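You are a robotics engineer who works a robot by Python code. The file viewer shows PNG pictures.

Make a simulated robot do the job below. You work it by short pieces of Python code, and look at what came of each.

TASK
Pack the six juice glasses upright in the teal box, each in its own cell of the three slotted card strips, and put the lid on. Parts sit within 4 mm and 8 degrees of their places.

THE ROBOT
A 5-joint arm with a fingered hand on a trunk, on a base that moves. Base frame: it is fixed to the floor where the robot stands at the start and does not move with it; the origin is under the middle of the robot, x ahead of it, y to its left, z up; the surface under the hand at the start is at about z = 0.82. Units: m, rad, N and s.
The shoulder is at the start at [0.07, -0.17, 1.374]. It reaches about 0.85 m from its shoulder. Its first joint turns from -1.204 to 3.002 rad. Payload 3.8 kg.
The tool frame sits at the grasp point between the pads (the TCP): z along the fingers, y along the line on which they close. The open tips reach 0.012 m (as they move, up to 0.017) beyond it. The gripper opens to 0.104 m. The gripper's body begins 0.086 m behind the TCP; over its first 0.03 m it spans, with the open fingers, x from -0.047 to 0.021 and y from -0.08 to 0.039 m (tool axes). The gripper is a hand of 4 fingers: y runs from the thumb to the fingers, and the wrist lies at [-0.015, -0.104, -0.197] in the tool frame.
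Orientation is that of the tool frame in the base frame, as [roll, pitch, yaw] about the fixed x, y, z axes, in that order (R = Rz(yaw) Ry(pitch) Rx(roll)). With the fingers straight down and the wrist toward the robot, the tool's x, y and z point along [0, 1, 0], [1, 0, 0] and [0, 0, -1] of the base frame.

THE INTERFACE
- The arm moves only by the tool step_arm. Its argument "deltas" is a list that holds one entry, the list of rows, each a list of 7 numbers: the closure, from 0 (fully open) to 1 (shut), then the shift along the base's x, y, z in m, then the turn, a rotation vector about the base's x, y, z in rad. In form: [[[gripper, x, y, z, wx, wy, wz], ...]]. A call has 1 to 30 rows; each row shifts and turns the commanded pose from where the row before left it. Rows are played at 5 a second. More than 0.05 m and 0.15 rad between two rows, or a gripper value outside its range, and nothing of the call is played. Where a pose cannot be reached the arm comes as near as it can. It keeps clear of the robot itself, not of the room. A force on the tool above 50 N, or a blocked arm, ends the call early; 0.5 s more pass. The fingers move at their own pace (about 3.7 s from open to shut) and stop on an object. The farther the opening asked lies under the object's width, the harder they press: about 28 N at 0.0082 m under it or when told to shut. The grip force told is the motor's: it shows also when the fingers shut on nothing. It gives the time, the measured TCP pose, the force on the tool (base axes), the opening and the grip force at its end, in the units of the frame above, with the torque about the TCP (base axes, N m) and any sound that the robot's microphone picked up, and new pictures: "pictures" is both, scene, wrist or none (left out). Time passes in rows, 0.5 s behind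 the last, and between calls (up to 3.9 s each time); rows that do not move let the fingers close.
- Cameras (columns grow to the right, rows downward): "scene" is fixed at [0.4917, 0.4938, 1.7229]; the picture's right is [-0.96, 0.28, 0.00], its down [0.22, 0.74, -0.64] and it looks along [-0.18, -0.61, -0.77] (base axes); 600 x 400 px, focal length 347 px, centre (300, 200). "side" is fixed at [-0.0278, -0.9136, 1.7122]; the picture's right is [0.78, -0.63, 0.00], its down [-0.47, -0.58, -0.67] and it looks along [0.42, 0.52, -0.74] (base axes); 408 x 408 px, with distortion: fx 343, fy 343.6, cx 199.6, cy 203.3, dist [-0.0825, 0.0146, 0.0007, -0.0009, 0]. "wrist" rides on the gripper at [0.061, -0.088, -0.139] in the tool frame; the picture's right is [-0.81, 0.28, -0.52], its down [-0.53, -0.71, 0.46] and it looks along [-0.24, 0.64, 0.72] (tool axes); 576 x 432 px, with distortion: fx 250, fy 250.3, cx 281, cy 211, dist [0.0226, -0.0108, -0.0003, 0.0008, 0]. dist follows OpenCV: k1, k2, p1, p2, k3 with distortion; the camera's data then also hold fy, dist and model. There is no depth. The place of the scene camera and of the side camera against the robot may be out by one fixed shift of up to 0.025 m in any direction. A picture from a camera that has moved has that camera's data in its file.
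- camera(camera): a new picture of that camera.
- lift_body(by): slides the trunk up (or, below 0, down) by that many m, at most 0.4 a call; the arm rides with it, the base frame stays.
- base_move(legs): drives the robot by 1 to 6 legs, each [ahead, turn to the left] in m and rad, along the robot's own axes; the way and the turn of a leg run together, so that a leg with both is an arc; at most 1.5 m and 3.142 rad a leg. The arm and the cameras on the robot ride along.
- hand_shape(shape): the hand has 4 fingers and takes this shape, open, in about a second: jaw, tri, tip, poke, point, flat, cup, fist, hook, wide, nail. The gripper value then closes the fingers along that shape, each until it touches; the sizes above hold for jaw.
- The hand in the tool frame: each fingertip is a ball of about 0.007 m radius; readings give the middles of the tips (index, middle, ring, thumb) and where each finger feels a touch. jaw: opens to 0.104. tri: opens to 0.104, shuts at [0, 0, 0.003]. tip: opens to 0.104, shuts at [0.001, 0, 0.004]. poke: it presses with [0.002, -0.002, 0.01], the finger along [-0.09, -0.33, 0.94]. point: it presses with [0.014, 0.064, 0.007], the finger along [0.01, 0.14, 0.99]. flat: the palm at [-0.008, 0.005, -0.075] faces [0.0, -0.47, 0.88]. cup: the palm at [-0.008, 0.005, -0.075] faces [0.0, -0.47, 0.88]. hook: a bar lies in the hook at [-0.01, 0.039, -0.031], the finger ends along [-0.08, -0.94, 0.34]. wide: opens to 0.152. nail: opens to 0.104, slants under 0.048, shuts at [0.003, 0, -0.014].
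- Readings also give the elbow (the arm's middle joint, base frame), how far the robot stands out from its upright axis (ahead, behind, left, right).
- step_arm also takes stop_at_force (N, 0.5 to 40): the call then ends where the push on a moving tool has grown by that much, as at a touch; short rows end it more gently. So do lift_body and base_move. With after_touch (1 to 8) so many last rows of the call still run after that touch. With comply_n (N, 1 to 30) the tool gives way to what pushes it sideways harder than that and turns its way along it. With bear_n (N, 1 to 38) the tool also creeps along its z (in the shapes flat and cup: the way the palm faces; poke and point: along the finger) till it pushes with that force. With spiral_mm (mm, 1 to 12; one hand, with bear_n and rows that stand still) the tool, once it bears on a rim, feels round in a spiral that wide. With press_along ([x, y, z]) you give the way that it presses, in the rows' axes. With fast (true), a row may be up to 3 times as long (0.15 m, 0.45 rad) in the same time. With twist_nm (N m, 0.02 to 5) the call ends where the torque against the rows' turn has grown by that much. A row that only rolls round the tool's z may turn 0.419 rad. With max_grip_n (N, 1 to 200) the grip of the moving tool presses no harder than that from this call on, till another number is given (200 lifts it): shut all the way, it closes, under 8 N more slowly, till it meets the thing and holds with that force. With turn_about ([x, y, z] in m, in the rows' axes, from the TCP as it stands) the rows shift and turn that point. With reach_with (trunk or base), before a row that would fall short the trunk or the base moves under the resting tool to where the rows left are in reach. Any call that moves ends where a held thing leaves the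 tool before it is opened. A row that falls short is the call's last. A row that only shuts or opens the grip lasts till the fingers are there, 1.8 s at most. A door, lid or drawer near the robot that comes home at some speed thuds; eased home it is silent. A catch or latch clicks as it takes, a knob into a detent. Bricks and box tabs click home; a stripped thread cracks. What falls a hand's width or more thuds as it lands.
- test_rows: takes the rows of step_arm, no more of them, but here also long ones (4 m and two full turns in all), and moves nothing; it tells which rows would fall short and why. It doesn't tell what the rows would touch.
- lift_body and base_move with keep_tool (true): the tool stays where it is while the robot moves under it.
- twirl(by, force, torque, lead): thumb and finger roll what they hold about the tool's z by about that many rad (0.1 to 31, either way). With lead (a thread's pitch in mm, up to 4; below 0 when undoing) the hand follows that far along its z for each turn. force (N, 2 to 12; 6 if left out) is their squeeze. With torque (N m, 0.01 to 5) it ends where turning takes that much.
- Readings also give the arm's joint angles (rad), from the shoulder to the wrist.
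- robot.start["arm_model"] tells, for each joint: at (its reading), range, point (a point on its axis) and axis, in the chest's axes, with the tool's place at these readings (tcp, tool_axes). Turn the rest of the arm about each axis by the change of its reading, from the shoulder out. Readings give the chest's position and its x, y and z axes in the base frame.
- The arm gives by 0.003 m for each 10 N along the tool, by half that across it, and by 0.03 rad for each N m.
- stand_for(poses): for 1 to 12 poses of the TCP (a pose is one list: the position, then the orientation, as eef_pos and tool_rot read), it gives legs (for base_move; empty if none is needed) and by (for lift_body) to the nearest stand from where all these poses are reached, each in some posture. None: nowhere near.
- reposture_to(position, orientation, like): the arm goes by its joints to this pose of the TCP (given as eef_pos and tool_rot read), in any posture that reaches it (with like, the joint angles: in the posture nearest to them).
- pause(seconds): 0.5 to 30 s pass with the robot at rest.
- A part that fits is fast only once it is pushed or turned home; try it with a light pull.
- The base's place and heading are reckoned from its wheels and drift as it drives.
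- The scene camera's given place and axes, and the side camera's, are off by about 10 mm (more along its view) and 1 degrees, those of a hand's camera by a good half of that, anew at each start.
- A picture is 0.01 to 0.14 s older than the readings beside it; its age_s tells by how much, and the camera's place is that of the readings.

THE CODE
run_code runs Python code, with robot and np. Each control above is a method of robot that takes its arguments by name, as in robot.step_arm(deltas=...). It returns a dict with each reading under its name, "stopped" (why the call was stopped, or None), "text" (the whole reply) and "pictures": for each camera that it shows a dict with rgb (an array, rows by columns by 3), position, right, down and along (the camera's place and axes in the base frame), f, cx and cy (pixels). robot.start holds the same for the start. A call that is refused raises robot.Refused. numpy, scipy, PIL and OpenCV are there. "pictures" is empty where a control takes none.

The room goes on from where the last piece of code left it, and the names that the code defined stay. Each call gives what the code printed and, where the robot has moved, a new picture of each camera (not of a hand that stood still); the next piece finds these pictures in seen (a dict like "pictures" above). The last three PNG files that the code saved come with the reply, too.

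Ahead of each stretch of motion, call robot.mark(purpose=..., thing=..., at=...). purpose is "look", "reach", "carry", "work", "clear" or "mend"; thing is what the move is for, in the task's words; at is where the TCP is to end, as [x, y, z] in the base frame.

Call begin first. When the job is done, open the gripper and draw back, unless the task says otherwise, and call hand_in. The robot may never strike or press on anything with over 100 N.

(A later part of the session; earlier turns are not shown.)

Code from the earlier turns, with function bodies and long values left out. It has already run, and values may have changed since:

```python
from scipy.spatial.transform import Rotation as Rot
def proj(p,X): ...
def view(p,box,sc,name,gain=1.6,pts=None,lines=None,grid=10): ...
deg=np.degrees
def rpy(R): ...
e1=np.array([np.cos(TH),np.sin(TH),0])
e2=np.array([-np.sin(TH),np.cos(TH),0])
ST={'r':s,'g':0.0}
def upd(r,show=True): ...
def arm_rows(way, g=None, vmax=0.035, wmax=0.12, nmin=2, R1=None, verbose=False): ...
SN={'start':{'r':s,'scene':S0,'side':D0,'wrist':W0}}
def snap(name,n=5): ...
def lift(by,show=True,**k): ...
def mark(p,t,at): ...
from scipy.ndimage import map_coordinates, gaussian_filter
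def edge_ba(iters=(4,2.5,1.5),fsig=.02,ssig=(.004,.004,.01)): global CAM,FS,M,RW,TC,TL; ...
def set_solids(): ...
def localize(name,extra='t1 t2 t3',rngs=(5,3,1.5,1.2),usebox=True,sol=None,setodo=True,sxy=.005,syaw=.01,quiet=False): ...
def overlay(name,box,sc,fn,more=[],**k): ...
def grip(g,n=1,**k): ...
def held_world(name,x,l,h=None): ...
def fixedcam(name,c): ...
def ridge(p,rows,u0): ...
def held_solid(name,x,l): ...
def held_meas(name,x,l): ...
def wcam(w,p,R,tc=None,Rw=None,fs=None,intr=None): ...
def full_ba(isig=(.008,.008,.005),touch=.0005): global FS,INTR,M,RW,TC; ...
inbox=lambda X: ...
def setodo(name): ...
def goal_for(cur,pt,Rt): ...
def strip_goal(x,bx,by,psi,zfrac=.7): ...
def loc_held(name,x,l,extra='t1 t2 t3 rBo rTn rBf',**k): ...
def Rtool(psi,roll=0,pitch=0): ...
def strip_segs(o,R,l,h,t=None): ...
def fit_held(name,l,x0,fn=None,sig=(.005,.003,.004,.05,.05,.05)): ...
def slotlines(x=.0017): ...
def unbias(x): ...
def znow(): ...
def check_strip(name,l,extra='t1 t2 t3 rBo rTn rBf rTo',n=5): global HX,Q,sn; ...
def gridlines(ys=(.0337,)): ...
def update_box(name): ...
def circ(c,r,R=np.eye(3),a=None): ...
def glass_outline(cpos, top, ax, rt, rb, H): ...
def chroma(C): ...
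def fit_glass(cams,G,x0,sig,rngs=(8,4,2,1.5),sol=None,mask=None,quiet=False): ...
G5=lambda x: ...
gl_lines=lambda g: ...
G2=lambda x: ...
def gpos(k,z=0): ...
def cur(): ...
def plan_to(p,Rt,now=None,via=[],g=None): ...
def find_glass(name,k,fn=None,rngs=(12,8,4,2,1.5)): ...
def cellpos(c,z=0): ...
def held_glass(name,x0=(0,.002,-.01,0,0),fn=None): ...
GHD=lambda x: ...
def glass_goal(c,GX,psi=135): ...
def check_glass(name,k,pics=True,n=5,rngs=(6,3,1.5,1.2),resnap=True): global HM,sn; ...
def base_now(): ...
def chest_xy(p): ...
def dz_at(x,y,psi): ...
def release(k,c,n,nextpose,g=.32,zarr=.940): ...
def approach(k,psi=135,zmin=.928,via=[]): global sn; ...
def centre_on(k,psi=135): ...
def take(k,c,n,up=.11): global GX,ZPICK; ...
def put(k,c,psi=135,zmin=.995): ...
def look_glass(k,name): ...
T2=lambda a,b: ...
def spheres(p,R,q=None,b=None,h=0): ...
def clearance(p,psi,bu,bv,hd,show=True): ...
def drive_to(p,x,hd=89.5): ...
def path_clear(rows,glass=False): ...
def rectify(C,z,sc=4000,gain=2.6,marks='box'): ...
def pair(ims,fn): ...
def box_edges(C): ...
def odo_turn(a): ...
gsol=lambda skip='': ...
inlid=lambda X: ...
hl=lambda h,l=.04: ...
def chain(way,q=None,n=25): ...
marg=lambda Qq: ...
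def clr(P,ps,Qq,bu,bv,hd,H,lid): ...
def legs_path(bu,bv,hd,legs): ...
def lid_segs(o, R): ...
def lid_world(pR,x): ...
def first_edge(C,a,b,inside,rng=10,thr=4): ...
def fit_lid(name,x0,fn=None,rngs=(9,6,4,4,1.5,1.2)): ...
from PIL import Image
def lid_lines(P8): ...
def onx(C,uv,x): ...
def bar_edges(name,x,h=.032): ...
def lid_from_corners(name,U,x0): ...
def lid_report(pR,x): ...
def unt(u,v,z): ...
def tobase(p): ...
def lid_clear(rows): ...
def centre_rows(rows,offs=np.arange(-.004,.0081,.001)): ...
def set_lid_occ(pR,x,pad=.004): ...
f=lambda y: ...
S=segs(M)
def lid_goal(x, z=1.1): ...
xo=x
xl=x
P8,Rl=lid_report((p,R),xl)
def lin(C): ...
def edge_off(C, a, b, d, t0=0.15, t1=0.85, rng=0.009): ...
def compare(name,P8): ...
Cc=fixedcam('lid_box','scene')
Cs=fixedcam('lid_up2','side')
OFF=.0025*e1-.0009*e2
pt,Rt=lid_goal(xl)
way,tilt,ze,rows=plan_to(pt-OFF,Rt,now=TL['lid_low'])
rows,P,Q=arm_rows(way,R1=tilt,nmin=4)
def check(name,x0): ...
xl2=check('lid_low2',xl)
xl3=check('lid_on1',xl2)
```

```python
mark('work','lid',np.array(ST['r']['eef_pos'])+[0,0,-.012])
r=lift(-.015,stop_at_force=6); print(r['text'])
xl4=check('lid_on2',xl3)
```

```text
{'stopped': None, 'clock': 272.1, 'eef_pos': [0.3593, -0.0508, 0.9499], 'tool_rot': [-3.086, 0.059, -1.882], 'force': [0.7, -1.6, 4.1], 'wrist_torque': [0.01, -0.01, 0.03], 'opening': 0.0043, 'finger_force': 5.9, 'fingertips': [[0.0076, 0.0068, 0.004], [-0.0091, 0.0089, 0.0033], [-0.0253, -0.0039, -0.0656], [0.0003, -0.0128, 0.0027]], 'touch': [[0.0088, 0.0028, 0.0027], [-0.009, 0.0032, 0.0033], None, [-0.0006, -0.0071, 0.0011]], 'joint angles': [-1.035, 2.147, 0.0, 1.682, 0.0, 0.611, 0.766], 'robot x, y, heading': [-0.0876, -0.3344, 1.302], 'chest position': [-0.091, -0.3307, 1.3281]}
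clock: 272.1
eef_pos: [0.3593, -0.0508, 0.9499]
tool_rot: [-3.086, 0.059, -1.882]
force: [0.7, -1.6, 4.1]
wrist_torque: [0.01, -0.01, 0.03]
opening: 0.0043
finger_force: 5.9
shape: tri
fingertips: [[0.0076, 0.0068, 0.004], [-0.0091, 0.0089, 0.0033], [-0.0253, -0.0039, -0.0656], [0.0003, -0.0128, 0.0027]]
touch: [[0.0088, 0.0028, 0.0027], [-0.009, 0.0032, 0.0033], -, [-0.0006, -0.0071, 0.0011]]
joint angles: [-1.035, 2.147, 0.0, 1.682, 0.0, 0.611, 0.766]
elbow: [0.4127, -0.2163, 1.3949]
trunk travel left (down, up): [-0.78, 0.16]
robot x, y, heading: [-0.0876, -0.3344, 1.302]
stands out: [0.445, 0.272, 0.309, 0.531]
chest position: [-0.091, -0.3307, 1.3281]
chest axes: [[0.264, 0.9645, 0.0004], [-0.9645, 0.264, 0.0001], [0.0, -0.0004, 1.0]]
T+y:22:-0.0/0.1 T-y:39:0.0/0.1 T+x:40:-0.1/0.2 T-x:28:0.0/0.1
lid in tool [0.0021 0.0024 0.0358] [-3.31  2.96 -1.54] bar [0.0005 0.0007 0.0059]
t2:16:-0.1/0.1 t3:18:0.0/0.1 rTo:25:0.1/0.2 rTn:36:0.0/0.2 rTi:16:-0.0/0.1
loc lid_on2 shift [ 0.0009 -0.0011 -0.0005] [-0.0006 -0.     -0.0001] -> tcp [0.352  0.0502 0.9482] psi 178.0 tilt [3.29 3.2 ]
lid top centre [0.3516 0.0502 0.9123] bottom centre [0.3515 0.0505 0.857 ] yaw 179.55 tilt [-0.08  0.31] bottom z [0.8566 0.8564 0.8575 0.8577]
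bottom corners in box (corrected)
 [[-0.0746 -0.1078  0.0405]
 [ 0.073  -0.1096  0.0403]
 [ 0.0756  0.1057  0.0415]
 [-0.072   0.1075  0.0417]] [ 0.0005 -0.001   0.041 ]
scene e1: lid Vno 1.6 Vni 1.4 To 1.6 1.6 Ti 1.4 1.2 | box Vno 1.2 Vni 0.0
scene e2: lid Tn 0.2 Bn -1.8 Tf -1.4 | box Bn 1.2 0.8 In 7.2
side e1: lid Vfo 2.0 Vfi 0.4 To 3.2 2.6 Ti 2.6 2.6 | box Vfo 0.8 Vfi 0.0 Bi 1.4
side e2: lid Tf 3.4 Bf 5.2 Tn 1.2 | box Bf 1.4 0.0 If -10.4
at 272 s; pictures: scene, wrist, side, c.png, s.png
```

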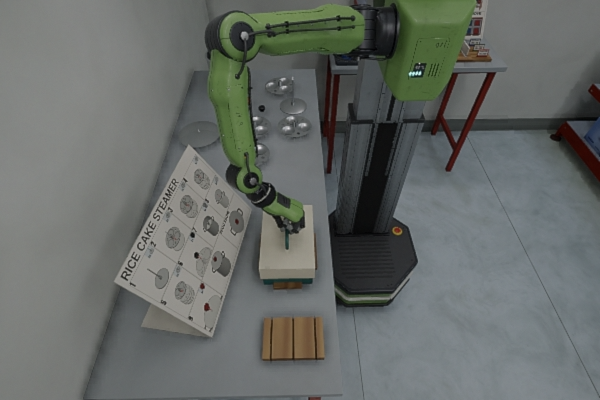

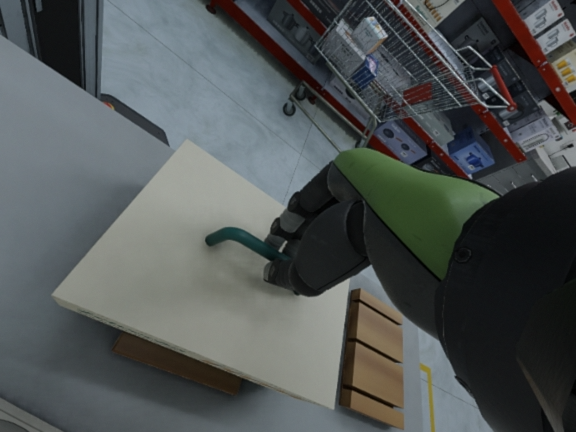

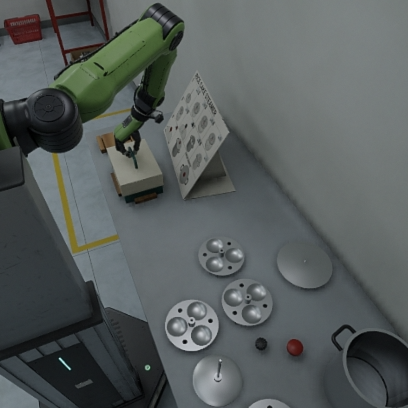

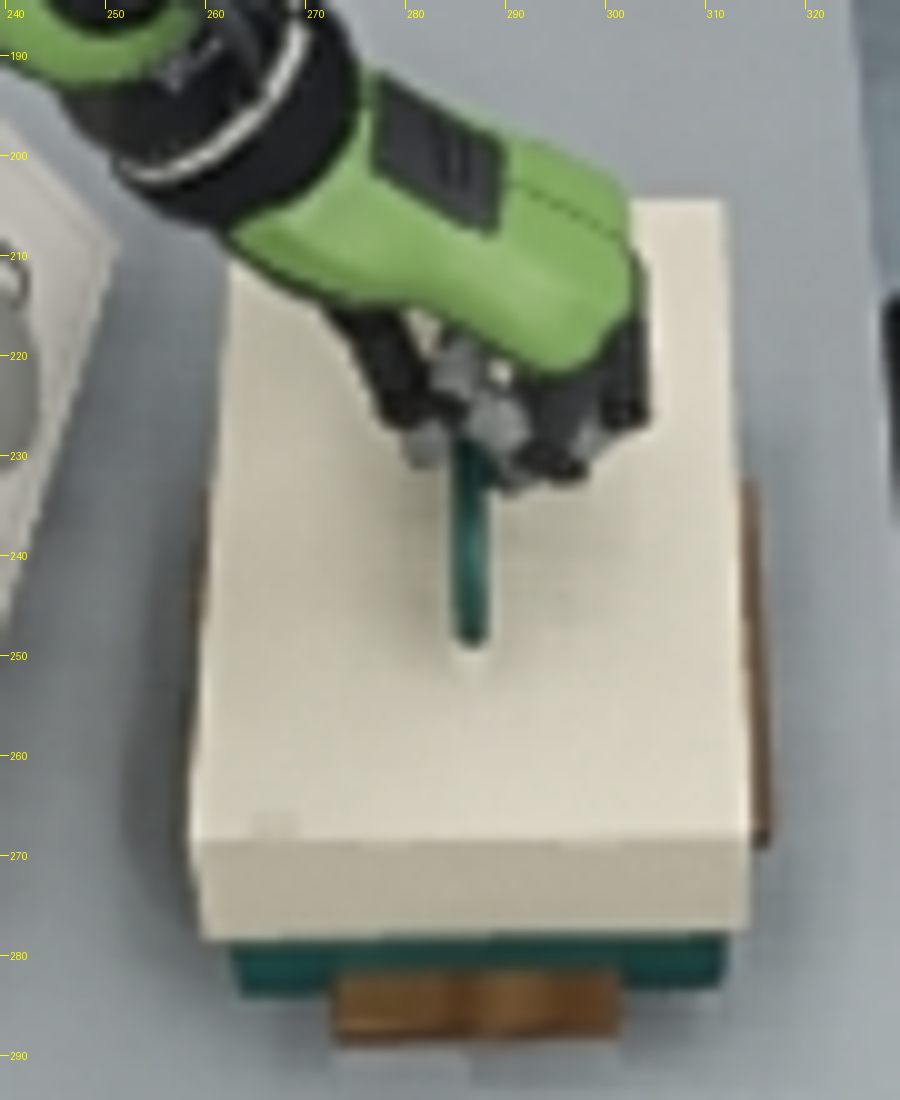

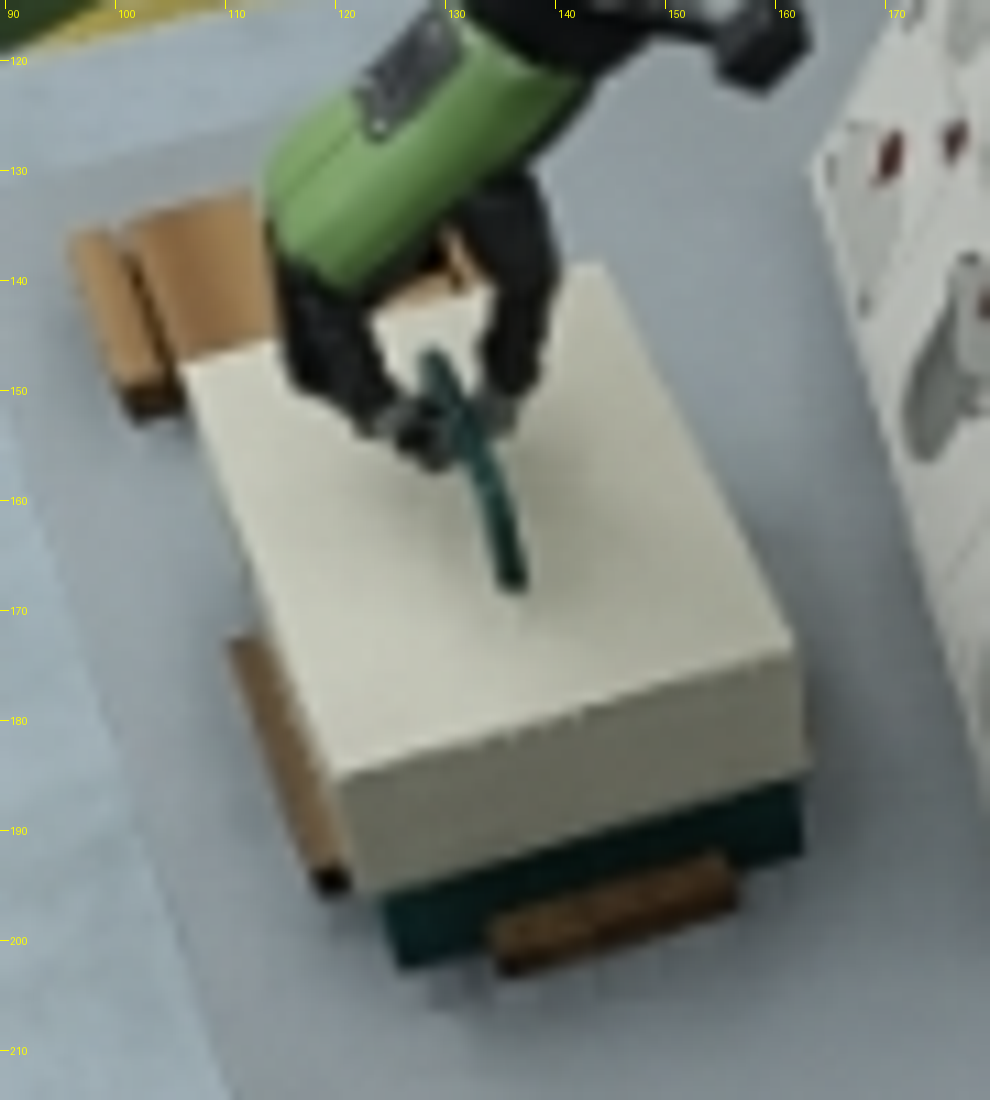

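```python
mark('clear','lid',np.array(ST['r']['eef_pos'])+[0,0,.14])
grip(0.0)
r=lift(.14)
snap('final',6)
P8,Rl=lid_world(TL['lid_on2'],xl4); p,R=cur(); x0=np.r_[R.T@(P8[4:].mean(0)-p),Rot.from_matrix(R.T@Rl).as_rotvec()]
xf=check('final',x0)
print(ST['r']['text'])
```

```text
{'stopped': None, 'clock': 274.9, 'eef_pos': [0.3597, -0.0506, 0.9499], 'tool_rot': [-3.087, 0.057, -1.883], 'force': [-0.8, 0.8, 0.8], 'mean force': [-0.12, -0.15, 0.53], 'wrist_torque': [0.02, -0.04, -0.02], 'opening': 0.1009, 'finger_force': 0.0, 'fingertips': [[0.0089, 0.058, 0.0036], [-0.0093, 0.0593, 0.0039], [-0.0245, -0.0061, -0.0548], [-0.0008, -0.059, 0.0017]], 'joint angles': [-1.035, 2.147, 0.0, 1.681, 0.0, 0.614, 0.766], "joints allow a turn about the tool's z of": [0.175, -0.175], 'robot x, y, heading': [-0.0876, -0.3344, 1.302], 'chest position': [-0.0907, -0.3303, 1.328]}
{'stopped': None, 'clock': 276.8, 'eef_pos': [0.3592, -0.0513, 1.0893], 'tool_rot': [-3.087, 0.058, -1.883], 'force': [0.2, 0.6, 0.2], 'wrist_torque': [-0.01, -0.01, 0.02], 'opening': 0.1008, 'finger_force': 0.0, 'fingertips': [[0.0089, 0.058, 0.0036], [-0.0093, 0.0593, 0.0039], [-0.0245, -0.0061, -0.0548], [-0.0008, -0.059, 0.0017]], 'joint angles': [-1.037, 2.145, 0.0, 1.684, 0.0, 0.611, 0.766], 'robot x, y, heading': [-0.0876, -0.3344, 1.302], 'chest position': [-0.0882, -0.3306, 1.4696]}
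T+y:35:-0.1/0.8 T-y:40:0.0/0.2 T+x:40:-0.1/0.1 T-x:18:0.0/0.9
lid in tool [0.0099 0.0074 0.1753] [-2.93  3.58 -1.58] bar [0.008  0.0059 0.1454]
t1:10:0.0/0.1 t2:24:-0.0/0.1 t3:31:0.0/0.1 rTo:23:0.1/0.2 rTn:39:-0.0/0.2 rTi:6:-0.1/0.1
loc final shift [-0.0024  0.0012 -0.0002] [-0.0001  0.      0.0013] -> tcp [0.3498 0.051  1.0882] psi 178.02 tilt [3.2  3.18]
lid top centre [0.3519 0.0512 0.9125] bottom centre [0.3521 0.0508 0.8573] yaw 179.59 tilt [ 0.19 -0.34] bottom z [0.8576 0.8582 0.8569 0.8564]
bottom corners in box (corrected)
 [[-0.074  -0.1075  0.0416]
 [ 0.0736 -0.1092  0.0421]
 [ 0.0761  0.1061  0.0408]
 [-0.0715  0.1078  0.0403]] [ 0.0011 -0.0007  0.0412]
scene e1: lid Vno 1.0 Vni 0.8 To 1.2 1.4 Ti 1.0 0.8 | box Vno 1.0 Vni 0.2
scene e2: lid Tn -1.2 Bn -2.2 Tf -1.2 | box Bn 1.2 0.6 In 7.0
side e1: lid Vfo 1.4 Vfi 0.0 To 2.6 2.2 Ti 2.4 2.4 | box Vfo 1.0 Vfi 0.2 Bi 1.6
side e2: lid Tf 1.0 Bf 3.6 Tn 2.0 | box Bf 1.4 0.0 If -10.4
clock: 276.8
eef_pos: [0.3592, -0.0513, 1.0893]
tool_rot: [-3.087, 0.058, -1.883]
force: [0.2, 0.6, 0.2]
wrist_torque: [-0.01, -0.01, 0.02]
opening: 0.1008
finger_force: 0.0
shape: tri
fingertips: [[0.0089, 0.058, 0.0036], [-0.0093, 0.0593, 0.0039], [-0.0245, -0.0061, -0.0548], [-0.0008, -0.059, 0.0017]]
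joint angles: [-1.037, 2.145, 0.0, 1.684, 0.0, 0.611, 0.766]
elbow: [0.4136, -0.2135, 1.5378]
trunk travel left (down, up): [-0.921, 0.019]
robot x, y, heading: [-0.0876, -0.3344, 1.302]
stands out: [0.444, 0.272, 0.309, 0.531]
chest position: [-0.0882, -0.3306, 1.4696]
chest axes: [[0.2638, 0.9646, 0.0003], [-0.9646, 0.2638, -0.0001], [-0.0002, -0.0002, 1.0]]
at 277 s; pictures: scene, wrist, side, c.png, s.png
```

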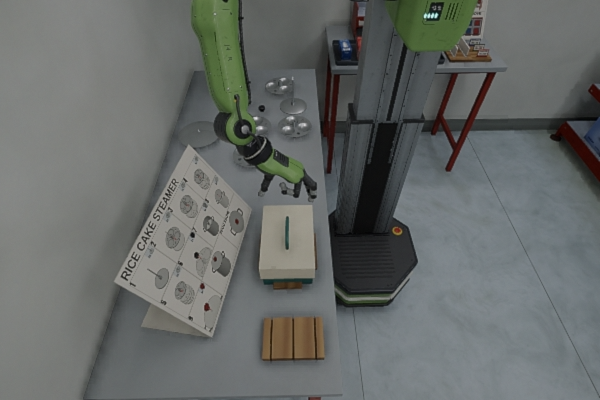

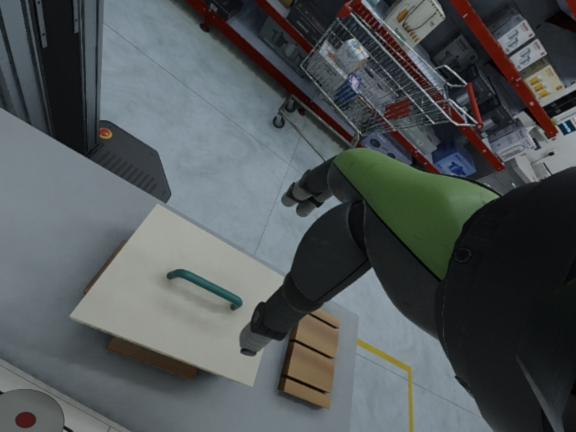

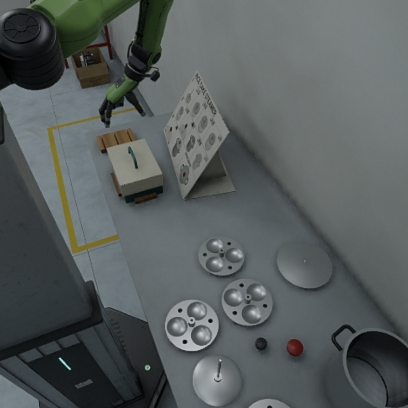

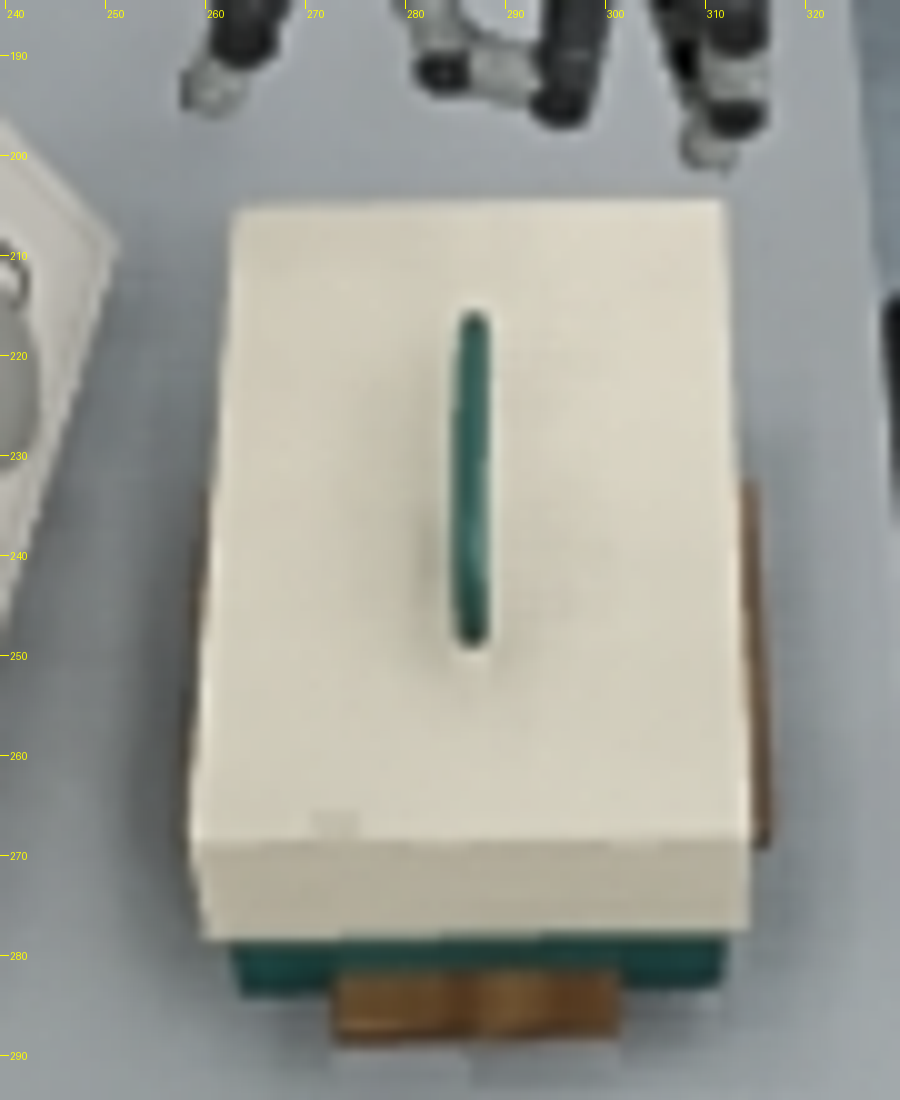

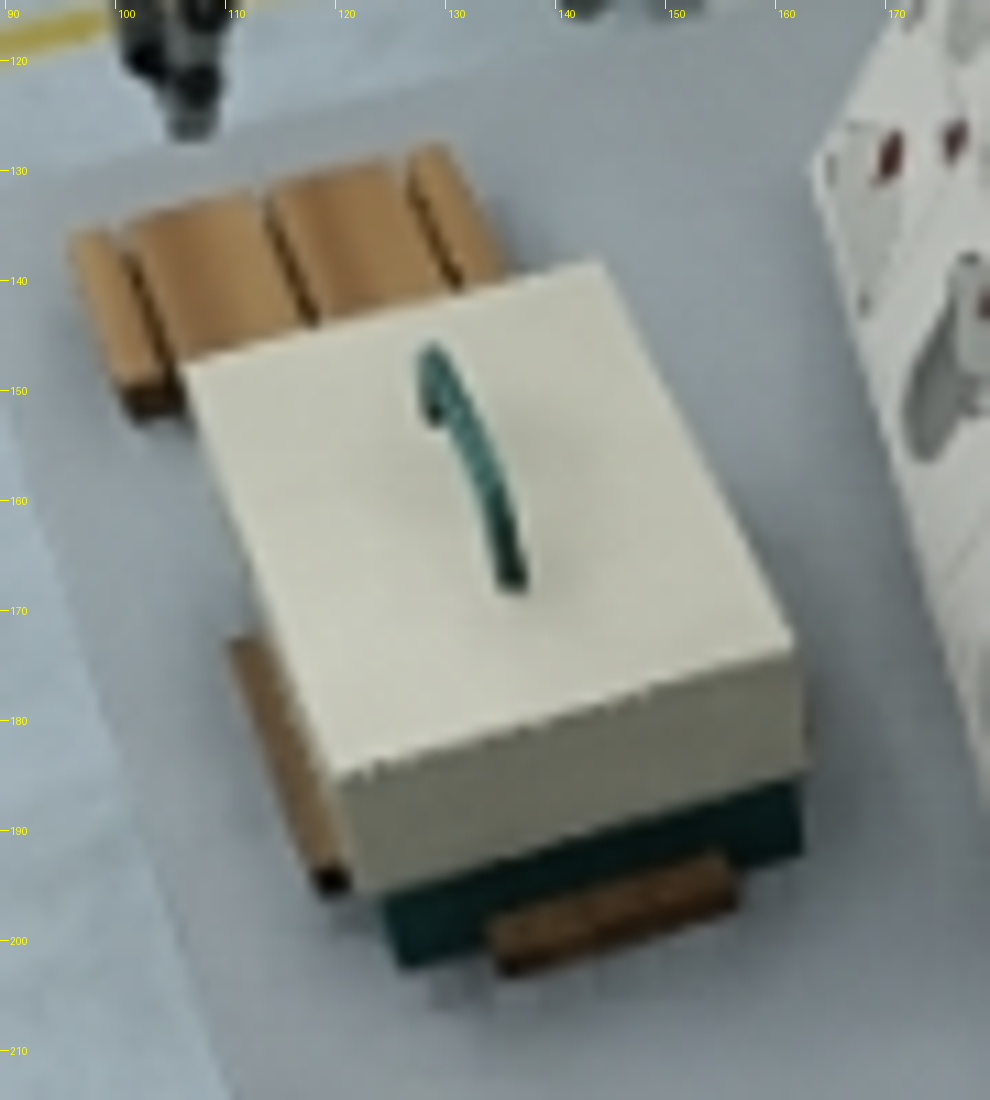

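```python
a=robot.start['pictures']['scene']['rgb']; b_=SN['final']['scene']['rgb']
d=np.clip(np.abs(a.astype(int)-b_.astype(int))*4,0,255).astype(np.uint8)
W=Image.fromarray(np.hstack([x[30:400,90:350] for x in (a,b_,d)])); W.resize((W.width*2,W.height*2),Image.LANCZOS).save('d.png')
```

```text
at 277 s; pictures: d.png
```

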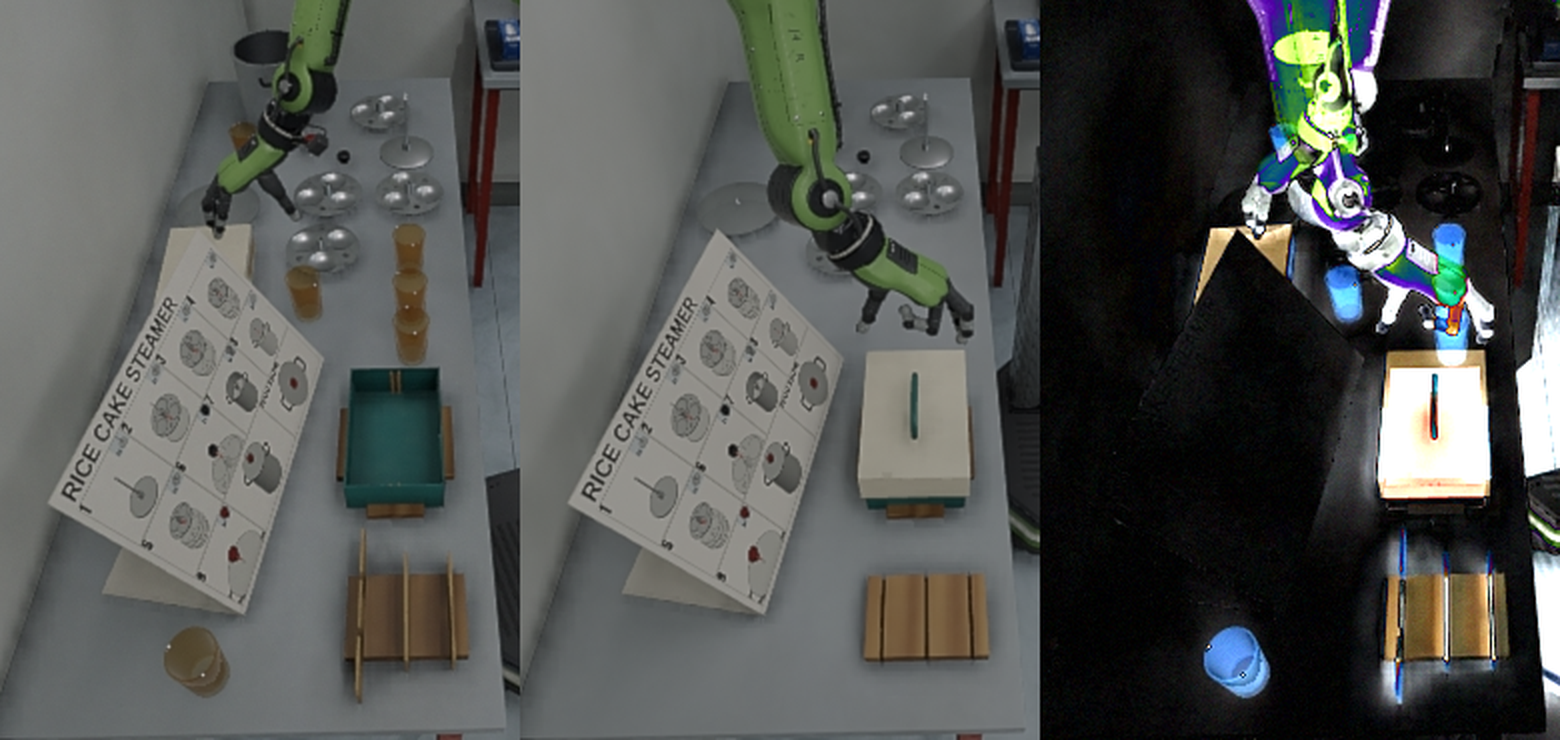

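Request:
hand_in()

```text
Handed in.
```

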